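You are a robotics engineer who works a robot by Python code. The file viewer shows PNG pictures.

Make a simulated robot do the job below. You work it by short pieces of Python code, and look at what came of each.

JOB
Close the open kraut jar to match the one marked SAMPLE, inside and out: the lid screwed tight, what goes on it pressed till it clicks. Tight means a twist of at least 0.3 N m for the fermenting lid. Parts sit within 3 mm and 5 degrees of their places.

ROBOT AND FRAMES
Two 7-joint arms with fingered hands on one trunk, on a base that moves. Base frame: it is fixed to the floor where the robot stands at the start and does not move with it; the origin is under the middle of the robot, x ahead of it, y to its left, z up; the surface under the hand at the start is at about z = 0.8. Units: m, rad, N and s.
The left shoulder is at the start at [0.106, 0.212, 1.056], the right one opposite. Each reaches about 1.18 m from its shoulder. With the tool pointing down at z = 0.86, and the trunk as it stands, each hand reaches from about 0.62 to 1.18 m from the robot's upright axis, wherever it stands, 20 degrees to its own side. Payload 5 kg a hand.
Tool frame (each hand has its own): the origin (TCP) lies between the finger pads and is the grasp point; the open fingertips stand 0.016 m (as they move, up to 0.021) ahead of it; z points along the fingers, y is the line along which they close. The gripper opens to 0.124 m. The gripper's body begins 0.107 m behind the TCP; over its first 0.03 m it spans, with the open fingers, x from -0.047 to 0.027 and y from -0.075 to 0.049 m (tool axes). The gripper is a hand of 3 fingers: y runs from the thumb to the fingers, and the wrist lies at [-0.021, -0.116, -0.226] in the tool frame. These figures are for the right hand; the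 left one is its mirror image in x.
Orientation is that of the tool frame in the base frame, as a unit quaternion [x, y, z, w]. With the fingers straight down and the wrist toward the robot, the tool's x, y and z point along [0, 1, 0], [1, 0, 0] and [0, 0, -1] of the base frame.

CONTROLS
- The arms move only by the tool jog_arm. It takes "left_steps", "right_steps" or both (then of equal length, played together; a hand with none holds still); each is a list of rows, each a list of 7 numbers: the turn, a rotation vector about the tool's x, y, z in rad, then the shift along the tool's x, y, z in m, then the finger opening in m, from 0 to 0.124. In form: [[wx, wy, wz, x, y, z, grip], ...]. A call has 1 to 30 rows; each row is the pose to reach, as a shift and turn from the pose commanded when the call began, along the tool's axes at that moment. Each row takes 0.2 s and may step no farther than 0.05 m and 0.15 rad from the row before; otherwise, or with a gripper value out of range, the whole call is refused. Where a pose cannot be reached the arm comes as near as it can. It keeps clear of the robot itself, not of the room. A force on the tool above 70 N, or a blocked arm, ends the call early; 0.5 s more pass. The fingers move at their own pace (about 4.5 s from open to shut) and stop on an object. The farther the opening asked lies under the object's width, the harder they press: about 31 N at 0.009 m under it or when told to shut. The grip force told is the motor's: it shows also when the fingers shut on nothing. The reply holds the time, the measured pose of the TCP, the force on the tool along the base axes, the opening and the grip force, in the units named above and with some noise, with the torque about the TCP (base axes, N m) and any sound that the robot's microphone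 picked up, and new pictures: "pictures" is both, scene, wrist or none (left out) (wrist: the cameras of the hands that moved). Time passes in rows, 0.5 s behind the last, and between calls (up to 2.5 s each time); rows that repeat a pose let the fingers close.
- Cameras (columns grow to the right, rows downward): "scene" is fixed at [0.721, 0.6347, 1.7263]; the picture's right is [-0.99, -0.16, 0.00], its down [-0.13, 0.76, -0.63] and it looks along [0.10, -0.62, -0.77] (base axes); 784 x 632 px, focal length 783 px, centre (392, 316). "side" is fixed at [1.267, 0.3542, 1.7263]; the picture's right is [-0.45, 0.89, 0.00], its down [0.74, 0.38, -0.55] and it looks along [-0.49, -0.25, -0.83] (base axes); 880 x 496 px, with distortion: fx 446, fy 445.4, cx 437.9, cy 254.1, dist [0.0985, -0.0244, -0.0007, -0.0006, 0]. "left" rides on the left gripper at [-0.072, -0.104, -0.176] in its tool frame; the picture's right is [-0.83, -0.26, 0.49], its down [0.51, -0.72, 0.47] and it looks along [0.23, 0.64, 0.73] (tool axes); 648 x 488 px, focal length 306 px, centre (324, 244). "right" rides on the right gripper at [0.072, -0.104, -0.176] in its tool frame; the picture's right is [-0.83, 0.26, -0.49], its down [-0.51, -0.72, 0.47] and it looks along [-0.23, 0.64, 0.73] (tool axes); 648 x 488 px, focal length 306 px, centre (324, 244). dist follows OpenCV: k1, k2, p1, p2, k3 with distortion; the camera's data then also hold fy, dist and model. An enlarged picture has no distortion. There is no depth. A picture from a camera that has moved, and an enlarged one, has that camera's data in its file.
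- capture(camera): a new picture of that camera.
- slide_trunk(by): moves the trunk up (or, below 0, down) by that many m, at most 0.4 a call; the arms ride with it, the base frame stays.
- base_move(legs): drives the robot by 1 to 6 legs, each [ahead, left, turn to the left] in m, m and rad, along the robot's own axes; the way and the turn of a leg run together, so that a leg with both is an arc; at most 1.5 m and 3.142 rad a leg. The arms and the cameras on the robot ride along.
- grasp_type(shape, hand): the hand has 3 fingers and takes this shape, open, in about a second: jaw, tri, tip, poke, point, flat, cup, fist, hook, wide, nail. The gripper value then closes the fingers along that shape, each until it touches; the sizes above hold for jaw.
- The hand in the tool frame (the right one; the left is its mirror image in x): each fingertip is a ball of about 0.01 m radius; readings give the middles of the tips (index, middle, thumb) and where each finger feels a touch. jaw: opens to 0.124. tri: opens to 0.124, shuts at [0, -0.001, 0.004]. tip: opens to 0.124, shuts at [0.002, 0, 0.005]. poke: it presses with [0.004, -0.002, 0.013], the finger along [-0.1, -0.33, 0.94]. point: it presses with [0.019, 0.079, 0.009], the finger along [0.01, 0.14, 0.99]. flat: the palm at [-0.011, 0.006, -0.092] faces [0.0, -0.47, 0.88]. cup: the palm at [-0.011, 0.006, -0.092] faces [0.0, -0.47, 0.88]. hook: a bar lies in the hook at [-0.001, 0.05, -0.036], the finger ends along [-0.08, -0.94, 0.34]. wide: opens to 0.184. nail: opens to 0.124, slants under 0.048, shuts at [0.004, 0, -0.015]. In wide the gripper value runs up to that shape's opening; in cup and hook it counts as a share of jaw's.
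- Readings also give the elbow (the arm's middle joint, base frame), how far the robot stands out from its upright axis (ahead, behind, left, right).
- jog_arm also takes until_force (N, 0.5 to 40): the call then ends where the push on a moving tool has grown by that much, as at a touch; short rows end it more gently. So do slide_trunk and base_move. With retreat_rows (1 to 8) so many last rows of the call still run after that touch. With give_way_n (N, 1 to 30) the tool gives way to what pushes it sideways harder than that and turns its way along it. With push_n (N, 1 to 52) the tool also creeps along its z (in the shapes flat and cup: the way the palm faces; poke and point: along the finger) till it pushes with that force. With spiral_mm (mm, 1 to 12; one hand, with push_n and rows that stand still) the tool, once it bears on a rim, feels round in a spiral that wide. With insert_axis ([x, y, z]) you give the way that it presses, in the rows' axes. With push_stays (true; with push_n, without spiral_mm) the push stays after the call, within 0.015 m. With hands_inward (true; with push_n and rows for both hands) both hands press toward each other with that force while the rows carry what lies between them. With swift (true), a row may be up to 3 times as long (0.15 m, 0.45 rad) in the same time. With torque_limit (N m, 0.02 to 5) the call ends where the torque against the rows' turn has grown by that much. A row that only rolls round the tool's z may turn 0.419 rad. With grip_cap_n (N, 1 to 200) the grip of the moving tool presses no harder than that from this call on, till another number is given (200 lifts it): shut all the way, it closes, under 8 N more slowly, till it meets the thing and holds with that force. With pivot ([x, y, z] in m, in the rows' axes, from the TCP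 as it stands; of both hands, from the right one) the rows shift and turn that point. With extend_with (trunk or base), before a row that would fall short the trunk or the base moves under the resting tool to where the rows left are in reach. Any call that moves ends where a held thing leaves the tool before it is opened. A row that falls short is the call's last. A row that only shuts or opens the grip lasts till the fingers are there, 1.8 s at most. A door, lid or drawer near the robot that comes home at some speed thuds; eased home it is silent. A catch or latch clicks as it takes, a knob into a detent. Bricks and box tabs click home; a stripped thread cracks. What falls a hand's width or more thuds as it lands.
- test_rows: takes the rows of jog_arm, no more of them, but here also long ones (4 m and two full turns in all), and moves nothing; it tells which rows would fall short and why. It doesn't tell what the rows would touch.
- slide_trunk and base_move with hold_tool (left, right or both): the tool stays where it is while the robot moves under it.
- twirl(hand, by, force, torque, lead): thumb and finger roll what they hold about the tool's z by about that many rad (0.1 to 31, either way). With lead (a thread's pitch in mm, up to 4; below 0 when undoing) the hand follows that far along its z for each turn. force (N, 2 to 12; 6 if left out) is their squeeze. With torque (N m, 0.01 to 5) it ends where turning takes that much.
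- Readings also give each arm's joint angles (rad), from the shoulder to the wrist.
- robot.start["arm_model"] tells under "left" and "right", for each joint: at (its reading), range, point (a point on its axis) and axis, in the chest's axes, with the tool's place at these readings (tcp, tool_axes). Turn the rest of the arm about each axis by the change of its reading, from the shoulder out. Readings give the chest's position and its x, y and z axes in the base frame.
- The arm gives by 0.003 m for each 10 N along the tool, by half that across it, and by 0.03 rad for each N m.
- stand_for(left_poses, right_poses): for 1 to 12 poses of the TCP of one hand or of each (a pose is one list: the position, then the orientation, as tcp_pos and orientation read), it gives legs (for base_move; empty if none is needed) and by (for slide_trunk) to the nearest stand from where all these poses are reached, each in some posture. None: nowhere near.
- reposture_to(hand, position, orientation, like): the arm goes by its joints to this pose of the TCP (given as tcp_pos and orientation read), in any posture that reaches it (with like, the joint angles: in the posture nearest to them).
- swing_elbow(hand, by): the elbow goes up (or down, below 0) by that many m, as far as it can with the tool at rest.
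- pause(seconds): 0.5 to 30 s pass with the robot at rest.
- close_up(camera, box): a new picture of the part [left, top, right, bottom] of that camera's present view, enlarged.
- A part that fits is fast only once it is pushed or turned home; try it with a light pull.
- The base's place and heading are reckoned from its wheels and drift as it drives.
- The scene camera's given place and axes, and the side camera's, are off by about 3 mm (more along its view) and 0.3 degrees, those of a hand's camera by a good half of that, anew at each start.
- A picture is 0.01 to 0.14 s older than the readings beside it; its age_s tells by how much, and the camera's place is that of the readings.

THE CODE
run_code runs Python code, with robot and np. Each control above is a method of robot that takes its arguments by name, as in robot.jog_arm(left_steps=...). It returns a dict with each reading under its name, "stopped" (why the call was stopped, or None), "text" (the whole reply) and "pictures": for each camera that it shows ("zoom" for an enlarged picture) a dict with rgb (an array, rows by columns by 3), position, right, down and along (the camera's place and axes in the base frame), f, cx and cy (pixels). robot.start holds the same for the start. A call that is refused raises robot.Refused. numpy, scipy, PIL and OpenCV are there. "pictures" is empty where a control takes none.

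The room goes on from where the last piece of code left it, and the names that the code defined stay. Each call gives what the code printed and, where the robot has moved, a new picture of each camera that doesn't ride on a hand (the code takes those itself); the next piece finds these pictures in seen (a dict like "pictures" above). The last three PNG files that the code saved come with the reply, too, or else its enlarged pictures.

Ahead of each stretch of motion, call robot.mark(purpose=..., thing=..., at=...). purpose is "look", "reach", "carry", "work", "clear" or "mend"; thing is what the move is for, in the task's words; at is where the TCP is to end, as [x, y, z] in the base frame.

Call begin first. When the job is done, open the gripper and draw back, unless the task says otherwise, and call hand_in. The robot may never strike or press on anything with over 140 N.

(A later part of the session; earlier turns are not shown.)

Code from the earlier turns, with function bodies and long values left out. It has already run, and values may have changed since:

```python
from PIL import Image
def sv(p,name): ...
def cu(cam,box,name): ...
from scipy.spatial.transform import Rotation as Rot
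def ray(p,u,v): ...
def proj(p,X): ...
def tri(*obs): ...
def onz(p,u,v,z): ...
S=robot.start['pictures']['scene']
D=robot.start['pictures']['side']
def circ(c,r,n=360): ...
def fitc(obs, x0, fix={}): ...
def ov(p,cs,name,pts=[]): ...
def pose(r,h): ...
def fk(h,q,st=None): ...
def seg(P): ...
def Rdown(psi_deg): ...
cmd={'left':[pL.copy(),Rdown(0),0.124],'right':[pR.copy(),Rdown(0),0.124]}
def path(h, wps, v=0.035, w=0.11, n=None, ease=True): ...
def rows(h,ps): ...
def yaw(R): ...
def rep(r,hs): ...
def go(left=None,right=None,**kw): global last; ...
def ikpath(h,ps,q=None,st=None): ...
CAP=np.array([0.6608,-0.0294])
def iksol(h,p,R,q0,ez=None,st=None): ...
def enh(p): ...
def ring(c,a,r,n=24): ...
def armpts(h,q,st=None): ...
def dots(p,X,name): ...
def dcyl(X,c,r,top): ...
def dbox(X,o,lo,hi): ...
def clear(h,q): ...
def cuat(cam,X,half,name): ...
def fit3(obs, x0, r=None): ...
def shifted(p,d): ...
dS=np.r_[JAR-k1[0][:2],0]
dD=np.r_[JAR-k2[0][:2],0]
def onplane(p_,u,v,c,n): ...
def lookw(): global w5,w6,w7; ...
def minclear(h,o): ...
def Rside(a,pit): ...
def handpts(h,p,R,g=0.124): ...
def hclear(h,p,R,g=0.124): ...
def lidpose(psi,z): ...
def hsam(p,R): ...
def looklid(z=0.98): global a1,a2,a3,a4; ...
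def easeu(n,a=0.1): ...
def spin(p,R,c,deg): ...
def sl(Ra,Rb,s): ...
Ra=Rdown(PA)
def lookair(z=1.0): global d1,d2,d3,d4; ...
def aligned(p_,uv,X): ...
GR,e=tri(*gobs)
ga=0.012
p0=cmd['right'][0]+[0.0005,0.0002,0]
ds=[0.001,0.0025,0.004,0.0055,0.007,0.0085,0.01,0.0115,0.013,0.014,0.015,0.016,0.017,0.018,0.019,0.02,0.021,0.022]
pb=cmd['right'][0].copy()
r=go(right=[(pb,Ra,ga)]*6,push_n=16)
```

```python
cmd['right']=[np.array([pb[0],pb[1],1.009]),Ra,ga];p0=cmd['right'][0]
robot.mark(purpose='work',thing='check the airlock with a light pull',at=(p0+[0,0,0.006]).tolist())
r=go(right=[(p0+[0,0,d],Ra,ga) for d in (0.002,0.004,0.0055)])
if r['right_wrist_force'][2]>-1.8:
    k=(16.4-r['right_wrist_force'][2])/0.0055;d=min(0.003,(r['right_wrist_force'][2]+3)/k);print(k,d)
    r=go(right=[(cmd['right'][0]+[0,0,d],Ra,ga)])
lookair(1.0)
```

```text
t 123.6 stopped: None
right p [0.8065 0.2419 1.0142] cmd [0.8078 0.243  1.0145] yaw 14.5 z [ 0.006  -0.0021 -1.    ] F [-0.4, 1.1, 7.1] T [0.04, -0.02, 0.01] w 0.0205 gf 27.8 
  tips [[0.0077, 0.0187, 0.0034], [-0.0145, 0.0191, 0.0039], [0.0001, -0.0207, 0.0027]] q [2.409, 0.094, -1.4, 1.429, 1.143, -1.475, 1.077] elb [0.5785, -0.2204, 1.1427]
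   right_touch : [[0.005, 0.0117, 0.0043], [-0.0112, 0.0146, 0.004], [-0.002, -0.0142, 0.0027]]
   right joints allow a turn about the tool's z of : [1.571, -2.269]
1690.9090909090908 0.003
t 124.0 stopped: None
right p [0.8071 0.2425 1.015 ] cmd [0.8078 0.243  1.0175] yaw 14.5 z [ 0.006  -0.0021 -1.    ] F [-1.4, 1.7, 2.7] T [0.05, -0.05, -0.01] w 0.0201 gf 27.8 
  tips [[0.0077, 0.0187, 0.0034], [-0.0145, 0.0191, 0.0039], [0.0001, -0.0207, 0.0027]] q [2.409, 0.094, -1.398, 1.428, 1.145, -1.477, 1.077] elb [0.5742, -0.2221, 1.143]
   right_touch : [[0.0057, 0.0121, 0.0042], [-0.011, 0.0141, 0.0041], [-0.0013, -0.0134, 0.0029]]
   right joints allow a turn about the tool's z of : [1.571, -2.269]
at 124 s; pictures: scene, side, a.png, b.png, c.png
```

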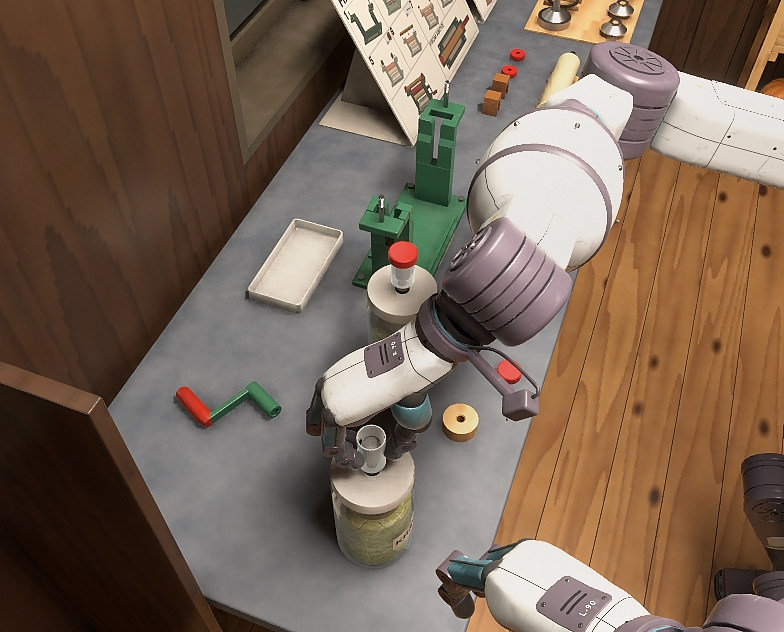

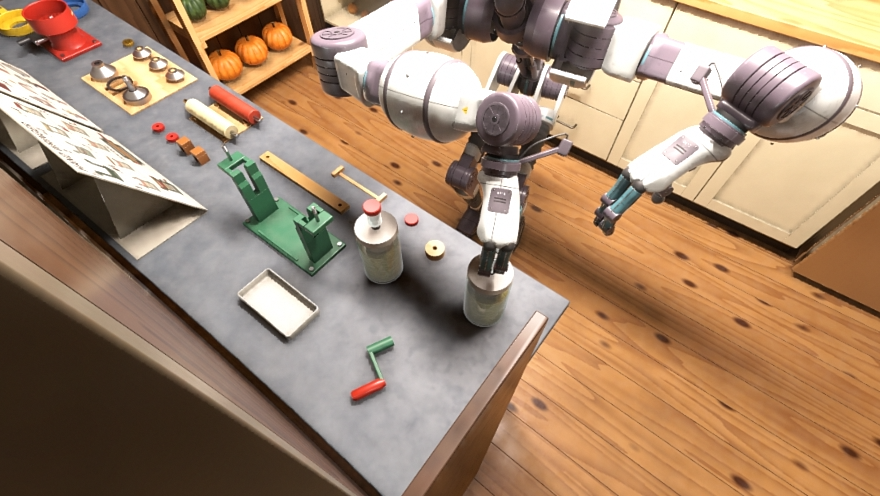

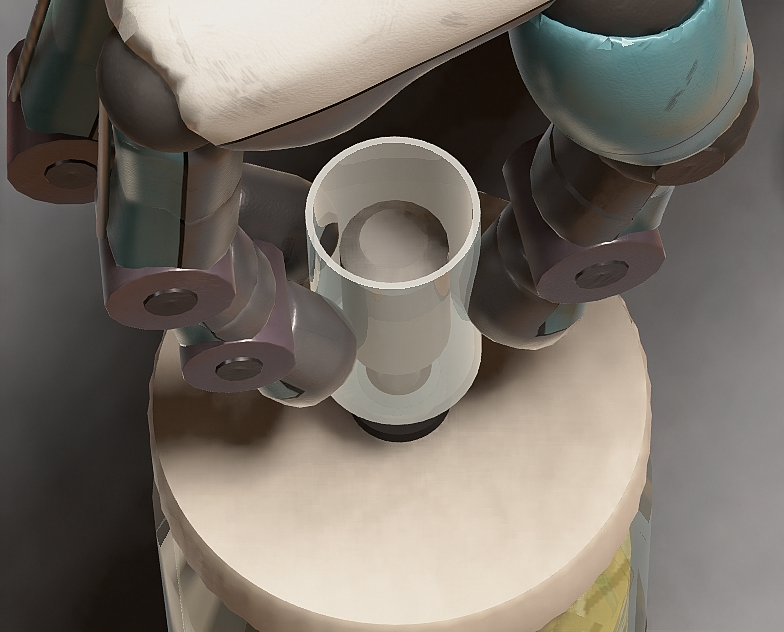

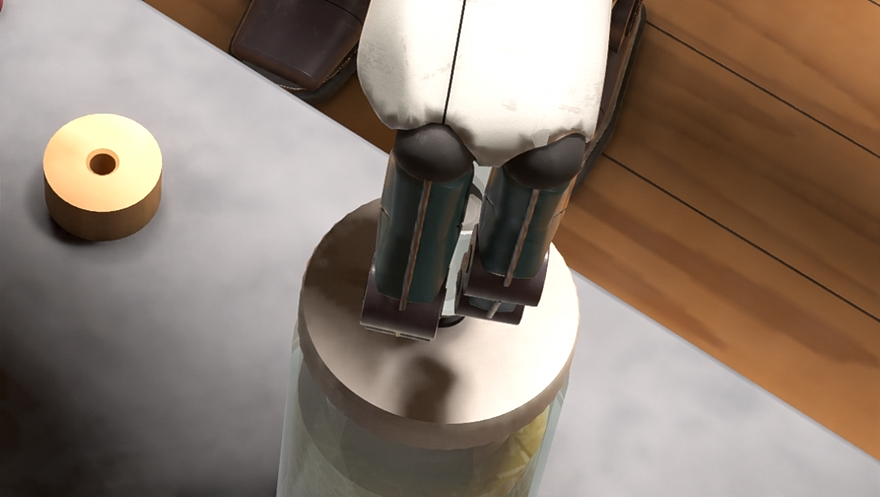

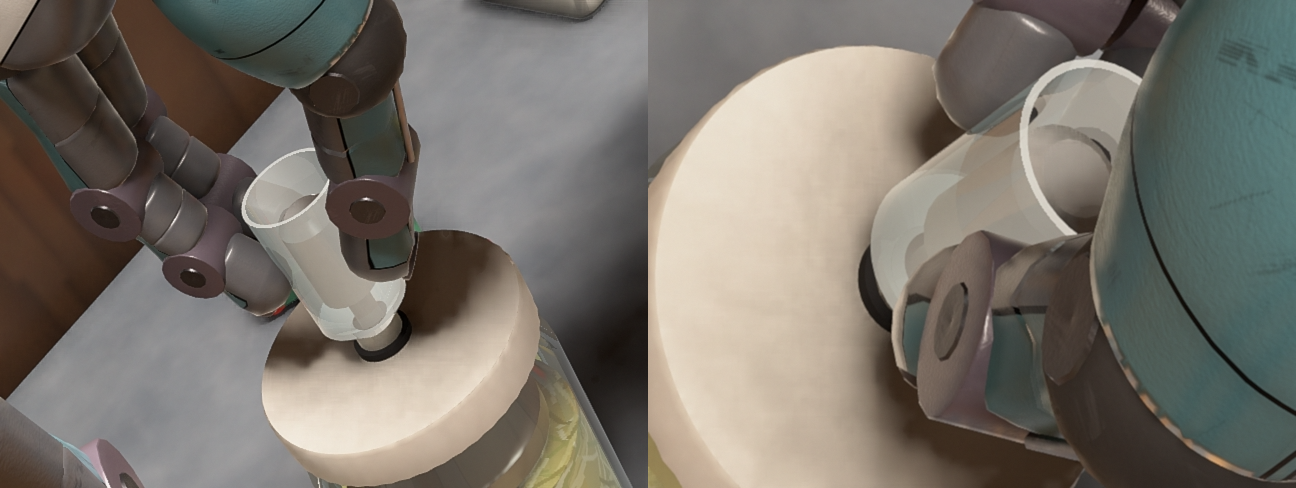

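```python
cmd['right'][0]=cmd['right'][0]-[0,0,0.004];p0=cmd['right'][0]
r=go(right=[(p0+[0,0,d],Ra,ga) for d in (0.0018,0.0034,0.0034)])
lookair(1.0)
```

```text
t 124.8 stopped: None
right p [0.8081 0.2412 1.0171] cmd [0.8078 0.243  1.0169] yaw 14.5 z [ 0.0032 -0.0024 -1.    ] F [-0.8, 0.0, -4.1] T [0.08, -0.01, -0.01] w 0.02 gf 27.1 
  tips [[0.0077, 0.0187, 0.0034], [-0.0151, 0.0202, 0.0038], [0.0001, -0.0207, 0.0027]] q [2.409, 0.094, -1.396, 1.426, 1.147, -1.478, 1.073] elb [0.5792, -0.2207, 1.1434]
   right_touch : [[0.0053, 0.0122, 0.0037], [-0.0114, 0.014, 0.0044], [-0.0014, -0.0141, 0.0032]]
   right joints allow a turn about the tool's z of : [1.571, -2.269]
at 125 s; pictures: scene, side, a.png, b.png, c.png
```

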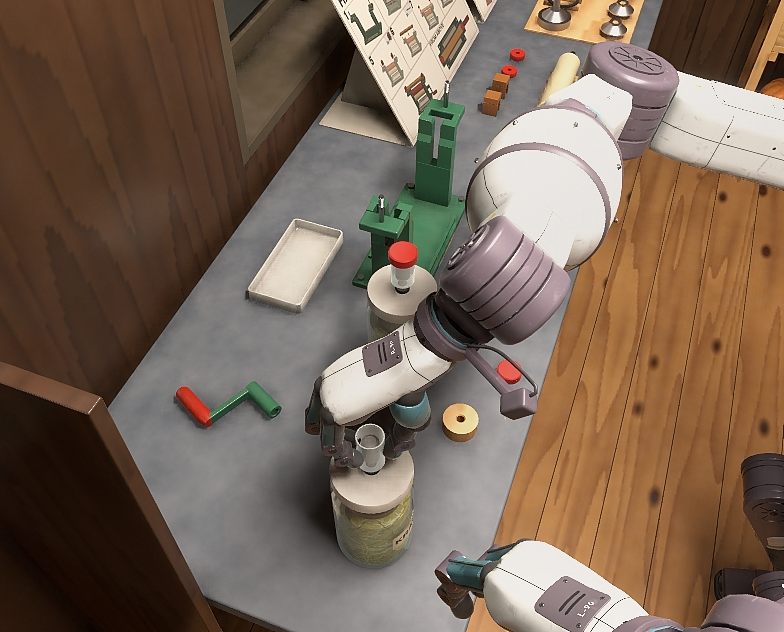

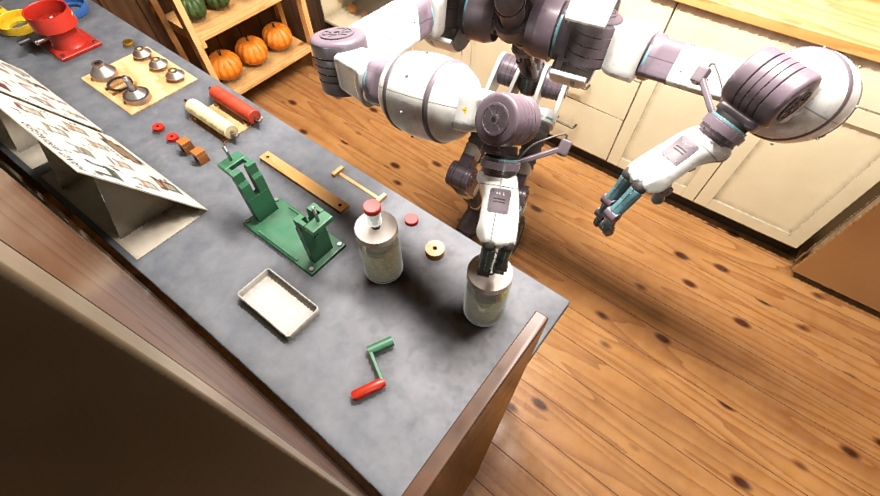

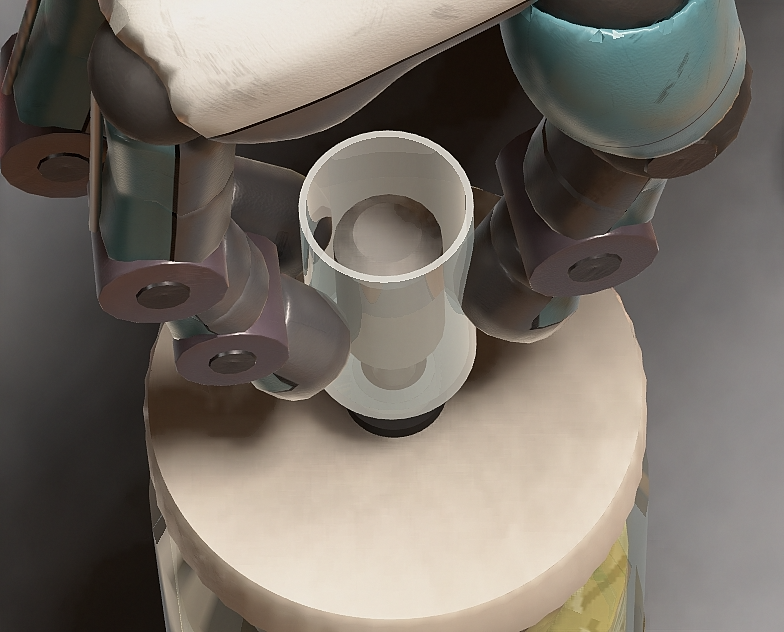

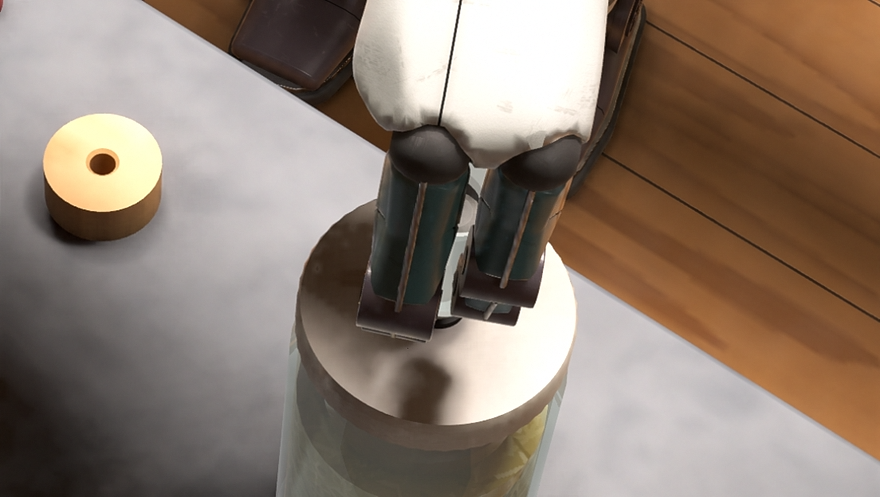

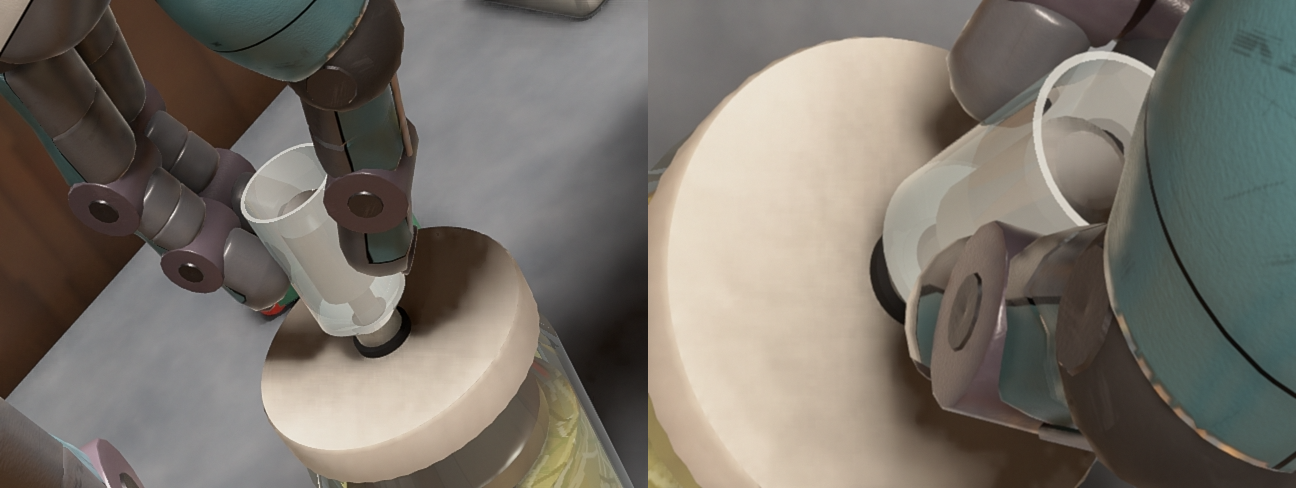

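```python
p0=cmd['right'][0]-[0,0,0.0026]
pc=np.array([*CAP,0.845])-Ra@[-0.003,0,0]
robot.mark(purpose='clear',thing='airlock',at=(p0+[0,0,0.05]).tolist())
r=go(right=[(p0+[0,0,0.001],Ra,ga),(p0,Ra,ga),(p0,Ra,0.052)])
robot.mark(purpose='reach',thing='red airlock cap',at=[float(pc[0]),float(pc[1]),0.817])
ps=path('right',[(p0+[0,0,0.052],Ra,0.052),([0.77,0.19,1.075],Ra,0.052),([0.685,0.05,0.99],Ra,0.052),(pc+[0.002,0.005,0.04],Ra,0.052),(pc,Ra,0.052)],v=0.026)
o=ikpath('right',ps);print(len(ps),minclear('right',o),min(hclear('right',x[0],x[1],0.052)['sample'] for x in ps),o[-1][1][3])
tx=robot.test_rows(right_steps=rows('right',ps))['text'];print(tx)
if tx.startswith('every'):
    r=go(right=ps);print(clear('right',r['right_joint angles']))
    b1=cuat('right',[*CAP,0.82],80,'a.png');ov(b1,[[*CAP,0.8154,0.0175]],'a.png')
    c1=shifted(cuat('scene',[*GR[:2],1.01],66,'b.png'),dS);c2=shifted(cuat('side',[*GR[:2],1.01],73,'c.png'),dD)
```

```text
t 126.7 stopped: None
right p [0.8083 0.2414 1.0172] cmd [0.8078 0.243  1.0143] yaw 14.5 z [ 0.0032 -0.0024 -1.    ] F [0.3, -0.2, 0.9] T [-0.02, -0.01, 0.01] w 0.0513 gf 0.0 
  tips [[0.0089, 0.0347, 0.0049], [-0.015, 0.0356, 0.0052], [0.0002, -0.0359, 0.0031]] q [2.409, 0.093, -1.396, 1.424, 1.145, -1.478, 1.072] elb [0.5789, -0.2172, 1.1444]
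   right joints allow a turn about the tool's z of : [1.571, -2.269]
22 {'jar': 0.198, 'sample': 0.134, 'panel': 0.254, 'table': 0.165} 0.027 [ 0.479  -0.512   1.0318]
every row is in reach
right fingertips at the last pose, as now bent (base frame): [[0.691, -0.009, 0.841], [0.697, -0.032, 0.841], [0.624, -0.036, 0.843]]
t 131.6 stopped: None
right p [ 0.6604 -0.0263  0.8461] cmd [ 0.66   -0.0265  0.845 ] yaw 14.5 z [ 0.0032 -0.0024 -1.    ] F [0.0, 0.6, 0.4] T [0.01, 0.02, -0.01] w 0.0518 gf 0.0 
  tips [[0.0092, 0.0356, 0.0051], [-0.015, 0.0356, 0.0052], [0.0002, -0.0359, 0.0031]] q [2.162, 0.747, -1.456, 2.239, 0.963, -1.443, 1.248] elb [0.4787, -0.5125, 1.0311]
   right joints allow a turn about the tool's z of : [1.745, -4.014]
{'jar': np.float64(0.29), 'sample': np.float64(0.159), 'panel': np.float64(0.537), 'table': np.float64(0.167)}
at 132 s; pictures: scene, side, a.png, b.png, c.png
```

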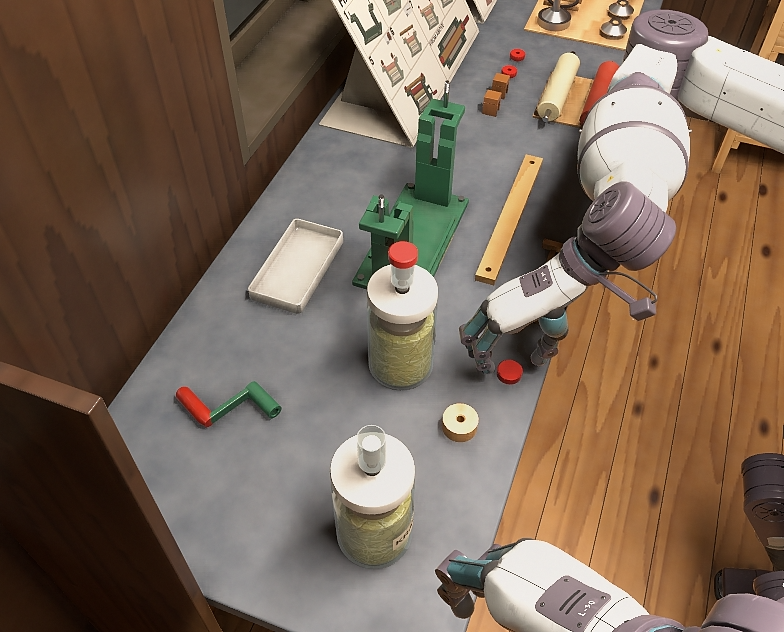

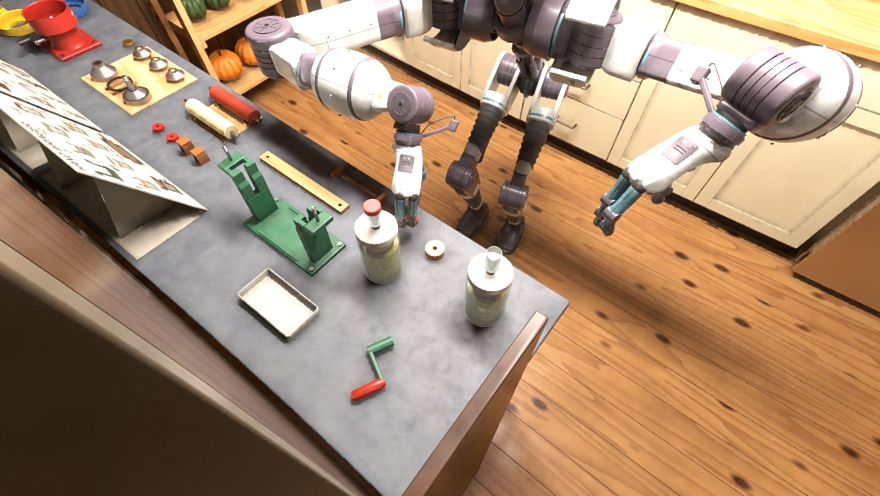

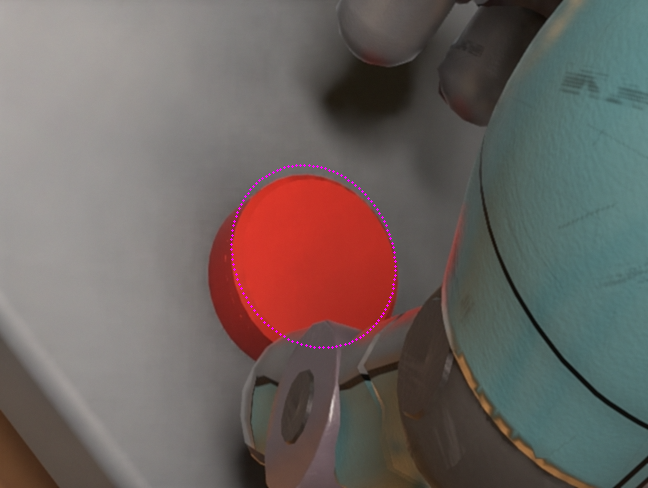

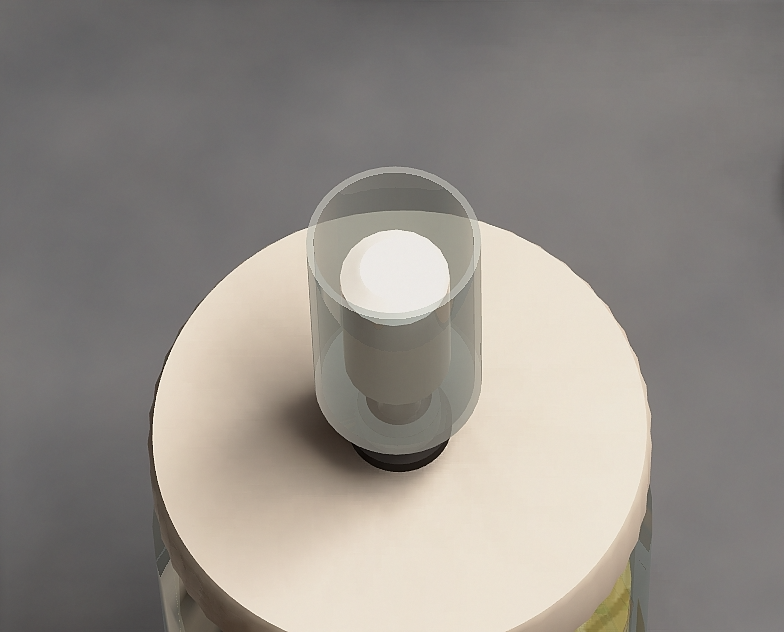

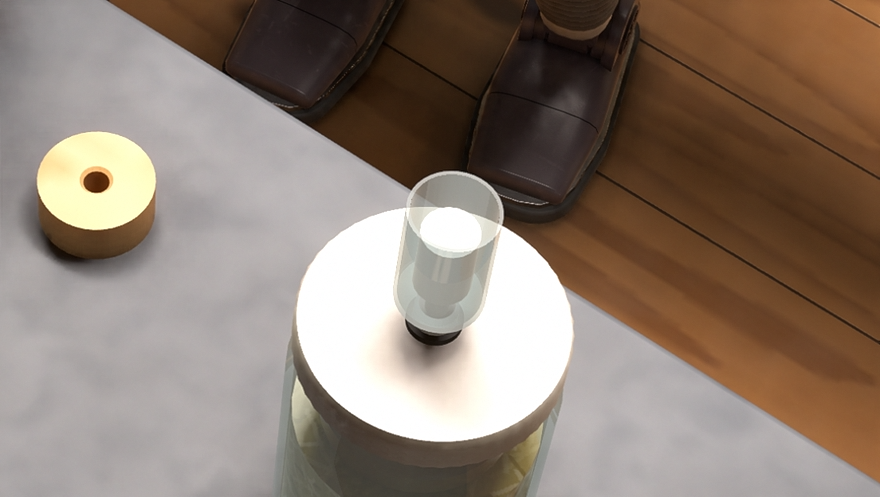

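```python
c3=cuat('left',[*GR[:2],1.02],72,'c.png')
b=np.array([pc[0]-0.001,pc[1]-0.0006,0])
r=go(right=[(b+[0,0,z],Ra,0.048) for z in (0.840,0.835,0.830,0.8255,0.822,0.8195,0.818,0.8168,0.8158,0.815)],until_force=2.5)
if r['stopped']: cmd['right']=[np.array([b[0],b[1],cmd['right'][0][2]]),Ra,0.048]
gc=0.024
r=go(right=[(cmd['right'][0],Ra,gc)],grip_cap_n=16)
b1=cuat('right',[*CAP,0.82],80,'a.png');b2=cuat('scene',[*CAP,0.82],66,'b.png')
```

```text
t 133.9 stopped: None
right p [ 0.6578 -0.0275  0.816 ] cmd [ 0.659  -0.0271  0.815 ] yaw 14.5 z [ 0.0032 -0.0024 -1.    ] F [0.1, 0.2, 0.5] T [0.03, 0.02, -0.01] w 0.0479 gf 0.1 
  tips [[0.0092, 0.0344, 0.0055], [-0.0154, 0.0343, 0.0045], [-0.0001, -0.0348, 0.0044]] q [2.115, 0.752, -1.477, 2.241, 0.901, -1.424, 1.257] elb [0.4766, -0.5156, 1.014]
   right_touch : [[0.0141, 0.0363, 0.016], None, None]
   right joints allow a turn about the tool's z of : [1.745, -4.189]
t 135.1 stopped: None
right p [ 0.6576 -0.0275  0.8165] cmd [ 0.659  -0.0271  0.815 ] yaw 14.5 z [ 0.0032 -0.0024 -1.    ] F [-0.3, -0.2, 2.6] T [-0.04, 0.04, 0.01] w 0.0309 gf 16.4 
  tips [[0.0092, 0.023, 0.0042], [-0.0161, 0.0243, 0.0038], [0.0008, -0.0227, 0.0023]] q [2.115, 0.752, -1.477, 2.241, 0.902, -1.424, 1.257] elb [0.4784, -0.5115, 1.0151]
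   left_mean force : [0.27, 0.11, 0.02]
   right_mean force : [0.12, 0.22, 0.51]
   right_touch : [[0.0066, 0.0159, 0.0046], [-0.0137, 0.0178, 0.005], [-0.0004, -0.0149, 0.0061]]
   right joints allow a turn about the tool's z of : [1.745, -4.189]
at 135 s; pictures: scene, side, c.png, a.png, b.png
```

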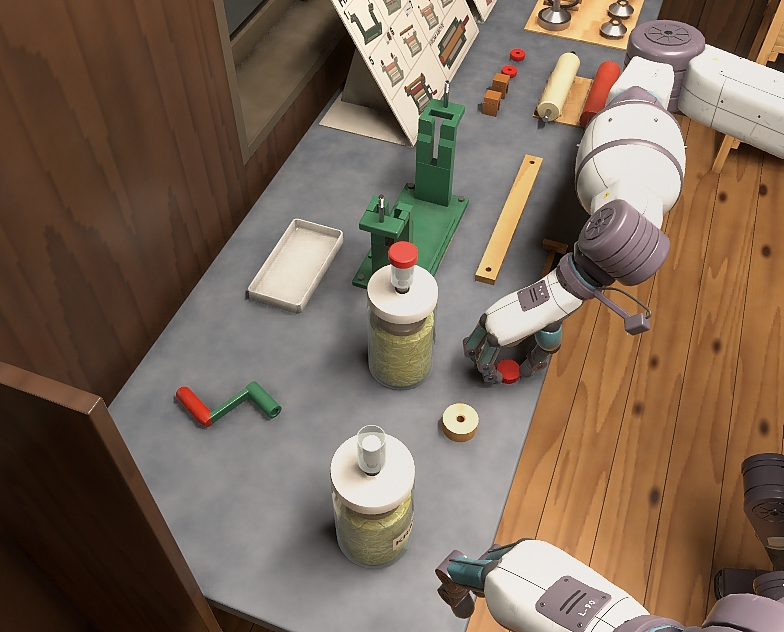

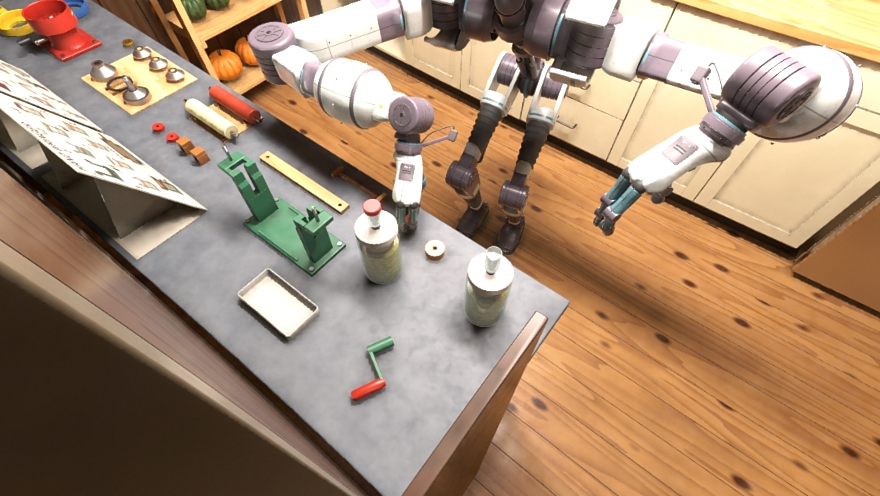

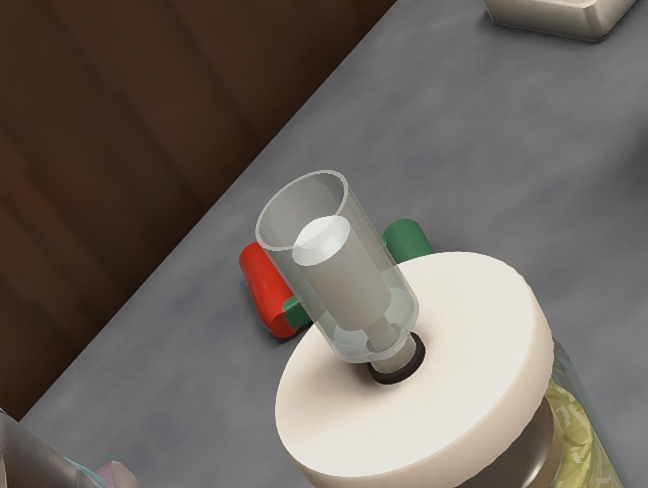

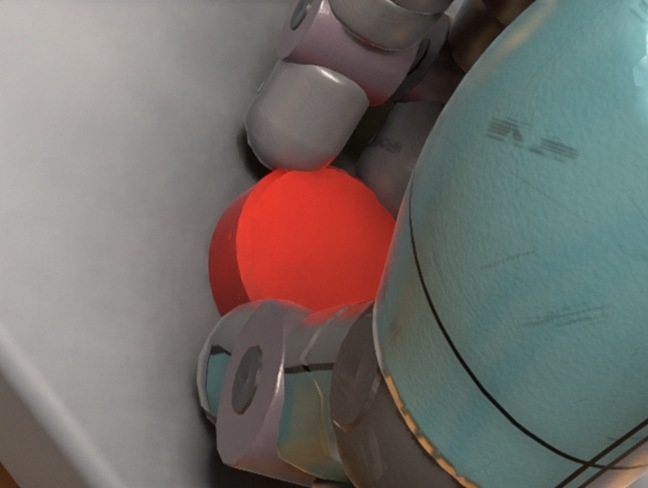

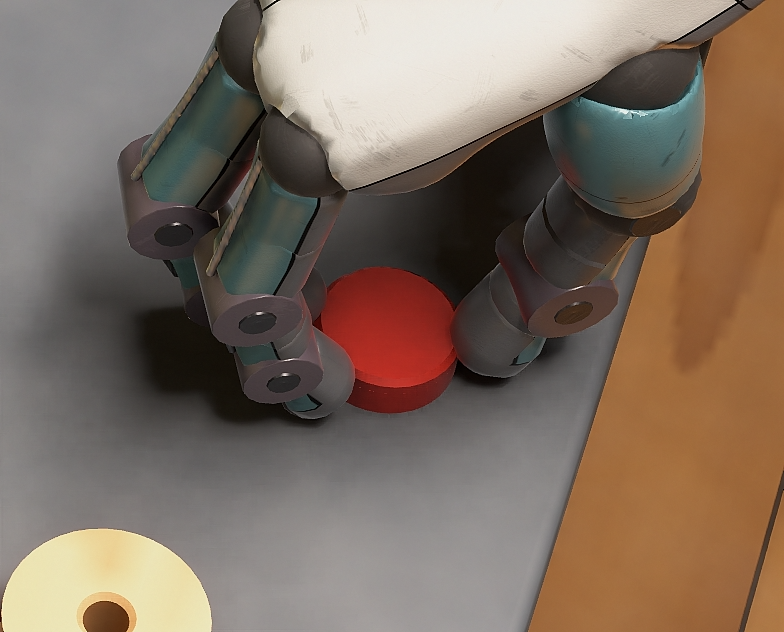

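```python
AT,e=tri((c1,394,243),(c2,455,207.5),(c3,302.5,210));print(AT,e)
C1,C2,C3=aligned(c1,(394,243),AT),aligned(c2,(455,207.5),AT),aligned(c3,(302.5,210),AT)
dS2=C1['position']-S['position'];dD2=C2['position']-D['position']
pt=np.array([AT[0],AT[1],AT[2]+0.0165+0.007])-Ra@[-0.003,0.0015,0]+[0,0.001,0]
robot.mark(purpose='carry',thing='red cap onto the airlock',at=(pt-[0,0,0.018]).tolist())
p0=cmd['right'][0]
ps=path('right',[(p0+[0,0.002,0.04],Ra,gc),([0.685,0.05,0.99],Ra,gc),([0.765,0.18,1.075],Ra,gc),(pt+[-0.005,-0.008,0.017],Ra,gc),(pt,Ra,gc)],v=0.024)
print(len(ps),min(hclear('right',x[0],x[1],0.035)['sample'] for x in ps))
r=go(right=ps)
def lookcap(z=1.04):
    global d1,d2,d3,d4
    d4=cuat('right',[*AT[:2],z],70,'d.png');d1=shifted(cuat('scene',[*AT[:2],z-0.01],66,'a.png'),dS2);d2=shifted(cuat('side',[*AT[:2],z],73,'b.png'),dD2);d3=cuat('left',[*AT[:2],z-0.015],60,'c.png')
    Image.fromarray(np.hstack([d3['rgb'],d4['rgb']]).astype(np.uint8)).save('c.png')
lookcap()
```

```text
[0.8071 0.2382 1.0349] [np.float64(0.4), np.float64(0.7), np.float64(0.6)]
23 0.032
t 136.7 stopped: stopped in row 6 (right hand): the held thing left the tool; the commanded pose is now the measured one
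right p [ 0.662  -0.011   0.9058] cmd [ 0.662  -0.011   0.9058] yaw 14.5 z [ 0.0032 -0.0024 -1.    ] F [0.0, -0.6, 0.3] T [-0.05, 0.0, -0.01] w 0.0222 gf 0.0 
  tips [[0.008, 0.0209, 0.0044], [-0.0158, 0.0211, 0.0049], [-0.0004, -0.023, 0.0047]] q [2.244, 0.702, -1.403, 2.204, 1.072, -1.499, 1.237] elb [0.4957, -0.4906, 1.0672]
   right joints allow a turn about the tool's z of : [2.094, -4.014]
   stopped in row 6 (right hand) : the held thing left the tool; the commanded pose is now the measured one
at 137 s; pictures: scene, side, a.png, b.png, c.png
```

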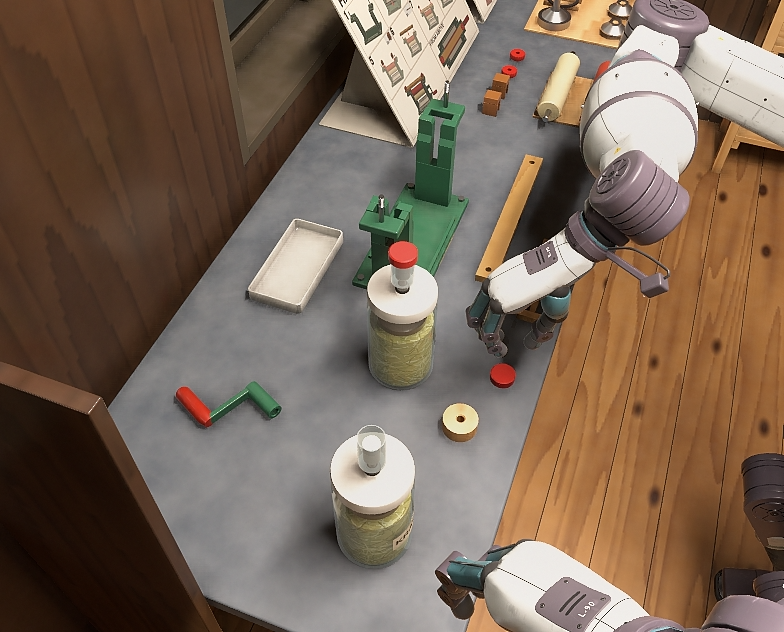

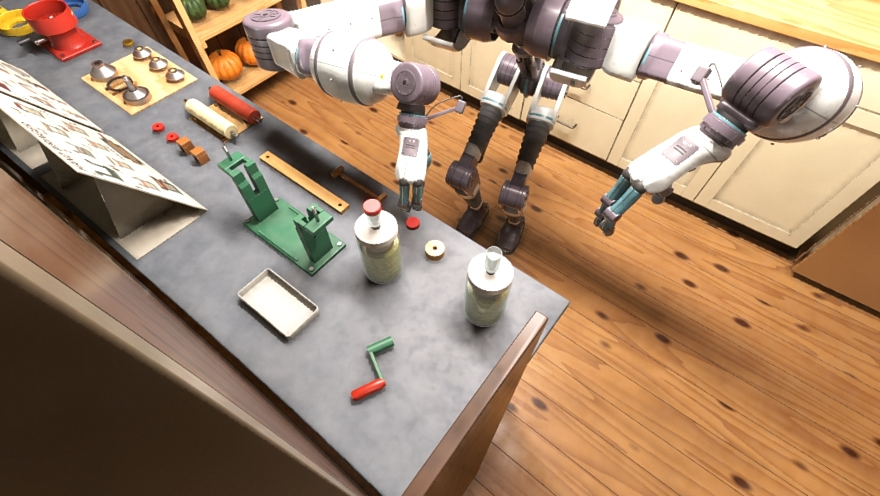

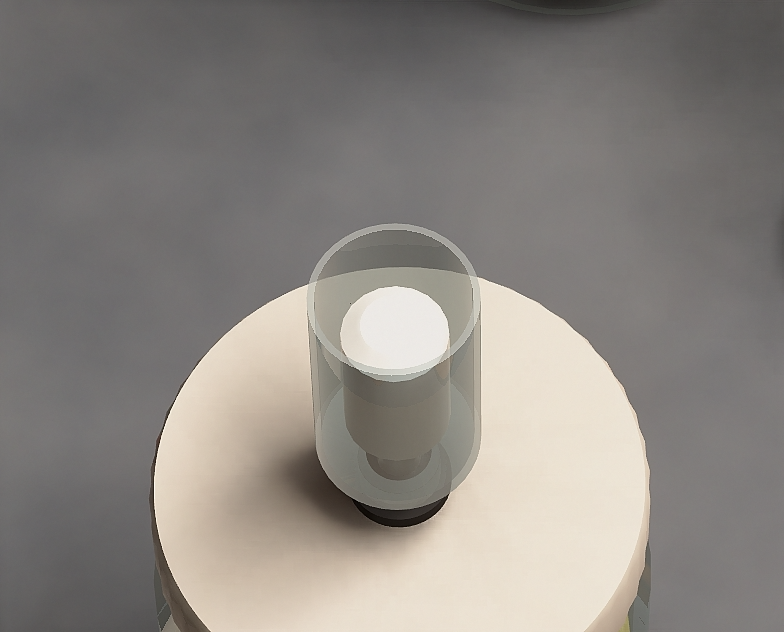

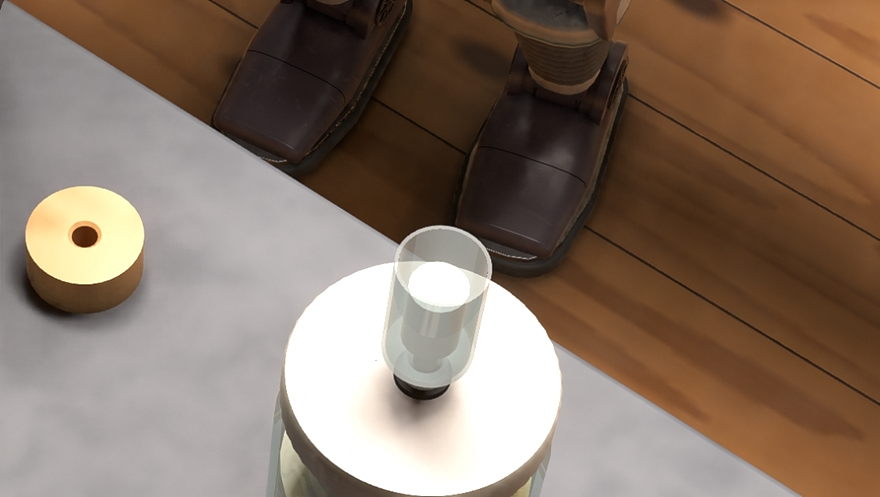

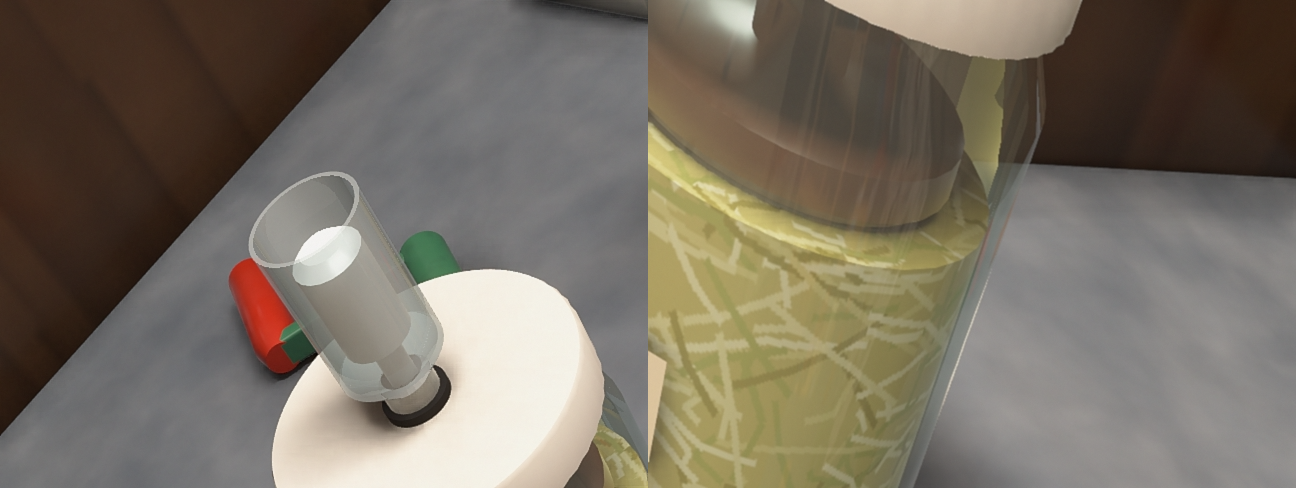

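```python
X=onz(seen['scene'],502,374,0.813)
b1=cuat('right',X,60,'a.png');b2=cuat('scene',X,66,'b.png');b3=cuat('side',X,73,'x.png');b4=cuat('left',X,54,'y.png')
sv(b1,'a.png');sv(b2,'b.png')
Image.fromarray(np.hstack([b3['rgb'][:488],b4['rgb']]).astype(np.uint8)).save('c.png')
```

```text
at 137 s; pictures: a.png, b.png, c.png
```

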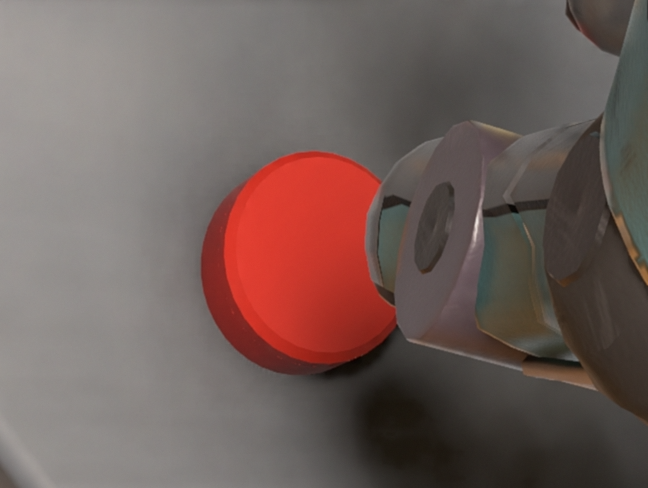

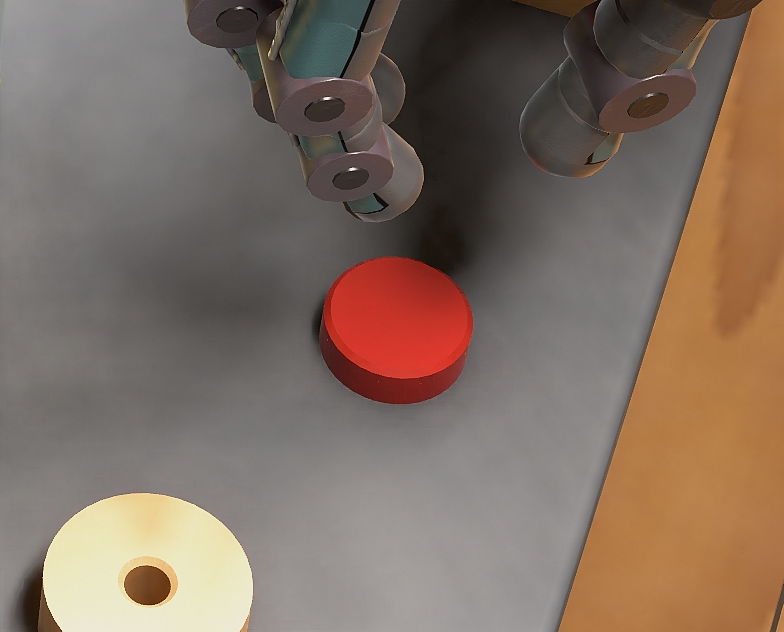

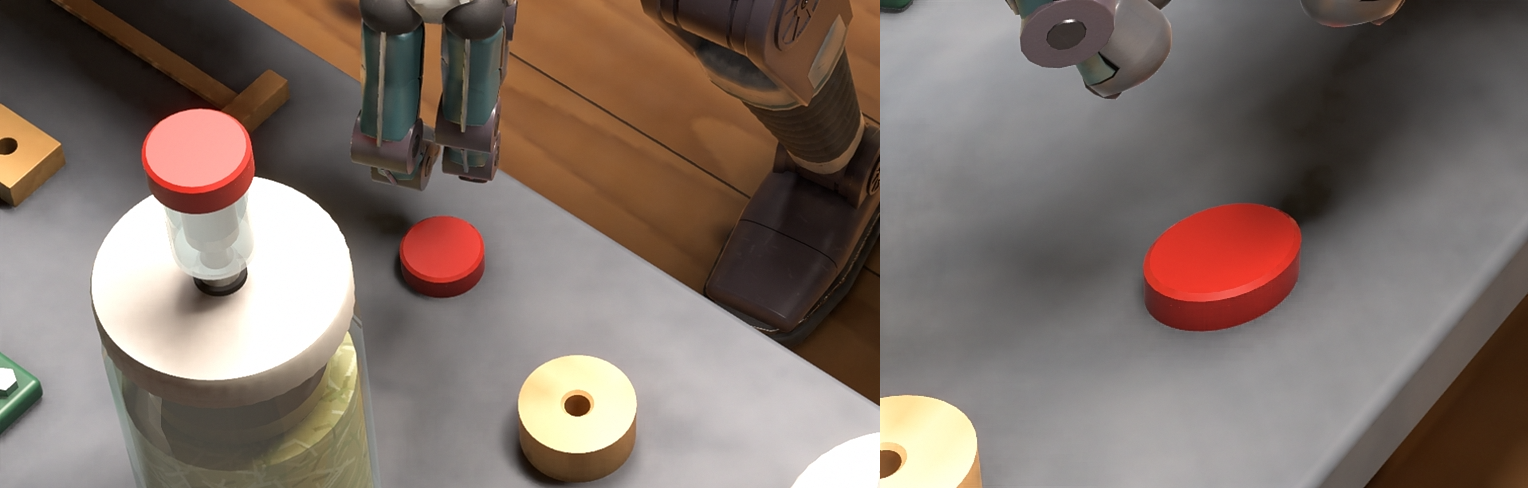

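```python
ob=[(b1,[(224,250),(250,180),(313,151),(360,165),(250,325),(325,364),(375,347)]),(b2,[(323,316),(396,256),(473,320),(400,379)]),(b3,[(400,250),(442,216),(485,248),(442,282)]),(b4,[(263,268),(365,203),(422,235),(315,301)])]
ft=fitc(ob,[0.67,-0.02,0.812,0.018]);print(ft)
for o in ob: print(fitc([o],ft[0],fix={2:0.8115}))
for o,pts in zip(ob,([(201,262),(240,352),(295,375)],[(397,404)],[(442,297)],[(318,331)])):
    c=fitc([o],ft[0],fix={2:0.8115})[0];print('wall',0.8115-fitc([(o[0],pts)],c,fix={0:c[0],1:c[1],3:c[3]})[0][2])
```

```text
(array([ 0.6686, -0.0224,  0.8131,  0.018 ]), 0.65)
(array([ 0.6696, -0.0226,  0.8115,  0.018 ]), 0.05)
(array([ 0.6694, -0.0245,  0.8115,  0.0181]), 0.03)
(array([ 0.6672, -0.023 ,  0.8115,  0.0179]), 0.19)
(array([ 0.6678, -0.023 ,  0.8115,  0.0181]), 0.06)
wall 0.01076724758364711
wall 0.010639307827394529
wall 0.010369476912802433
wall 0.010962854909665198
at 137 s; pictures: none, as the robot has not moved
```

```python
CAP=np.array([0.6688,-0.0229])
Rc=Ra@Rot.from_euler('x',-1.8,degrees=True).as_matrix()
b=np.array([*CAP,0])-Ra@[-0.0032,0.001,0]
robot.mark(purpose='mend',thing='red airlock cap, grip it again',at=(b+[0,0,0.815]).tolist())
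ps=path('right',[(b+[-0.001,0.002,0.85],Rc,0.046),(b+[0,0,0.8195],Rc,0.046)],v=0.014)
r=go(right=ps)
pb=cmd['right'][0].copy()
r=go(right=[(pb,Rc,0.046)]*4,push_n=3.5)
b1=cuat('right',[*CAP,0.815],80,'a.png');b2=cuat('scene',[*CAP,0.815],66,'b.png');b4=cuat('left',[*CAP,0.815],54,'c.png')
```

```text
t 138.7 stopped: None
right p [ 0.6674 -0.0199  0.8181] cmd [ 0.667  -0.0201  0.8195] yaw 15.0 z [ 0.0277  0.0065 -0.9996] F [0.0, 0.5, 1.2] T [0.02, 0.0, 0.03] w 0.0433 gf 0.1 
  tips [[0.0084, 0.032, 0.0049], [-0.0158, 0.0328, 0.0048], [0.0001, -0.0335, 0.0035]] q [2.117, 0.74, -1.478, 2.229, 0.878, -1.408, 1.255] elb [0.4819, -0.5079, 1.0164]
   right joints allow a turn about the tool's z of : [1.745, -4.014]
t 140.0 stopped: None
right p [ 0.6677 -0.02    0.8174] cmd [ 0.6677 -0.02    0.8174] yaw 15.0 z [ 0.0249  0.0061 -0.9997] F [0.1, -0.6, 3.9] T [-0.02, 0.14, 0.0] w 0.0454 gf 0.1 
  tips [[0.0084, 0.032, 0.0049], [-0.0158, 0.0328, 0.0048], [0.0007, -0.0347, 0.004]] q [2.114, 0.74, -1.478, 2.229, 0.878, -1.408, 1.255] elb [0.4819, -0.506, 1.0118]
   left_mean force : [0.29, -0.11, 0.19]
   right_mean force : [0.06, -0.17, 2.45]
   right_touch : [None, None, [0.0054, -0.0374, 0.0162]]
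   right joints allow a turn about the tool's z of : [1.745, -4.014]
at 140 s; pictures: scene, side, a.png, b.png, c.png
```

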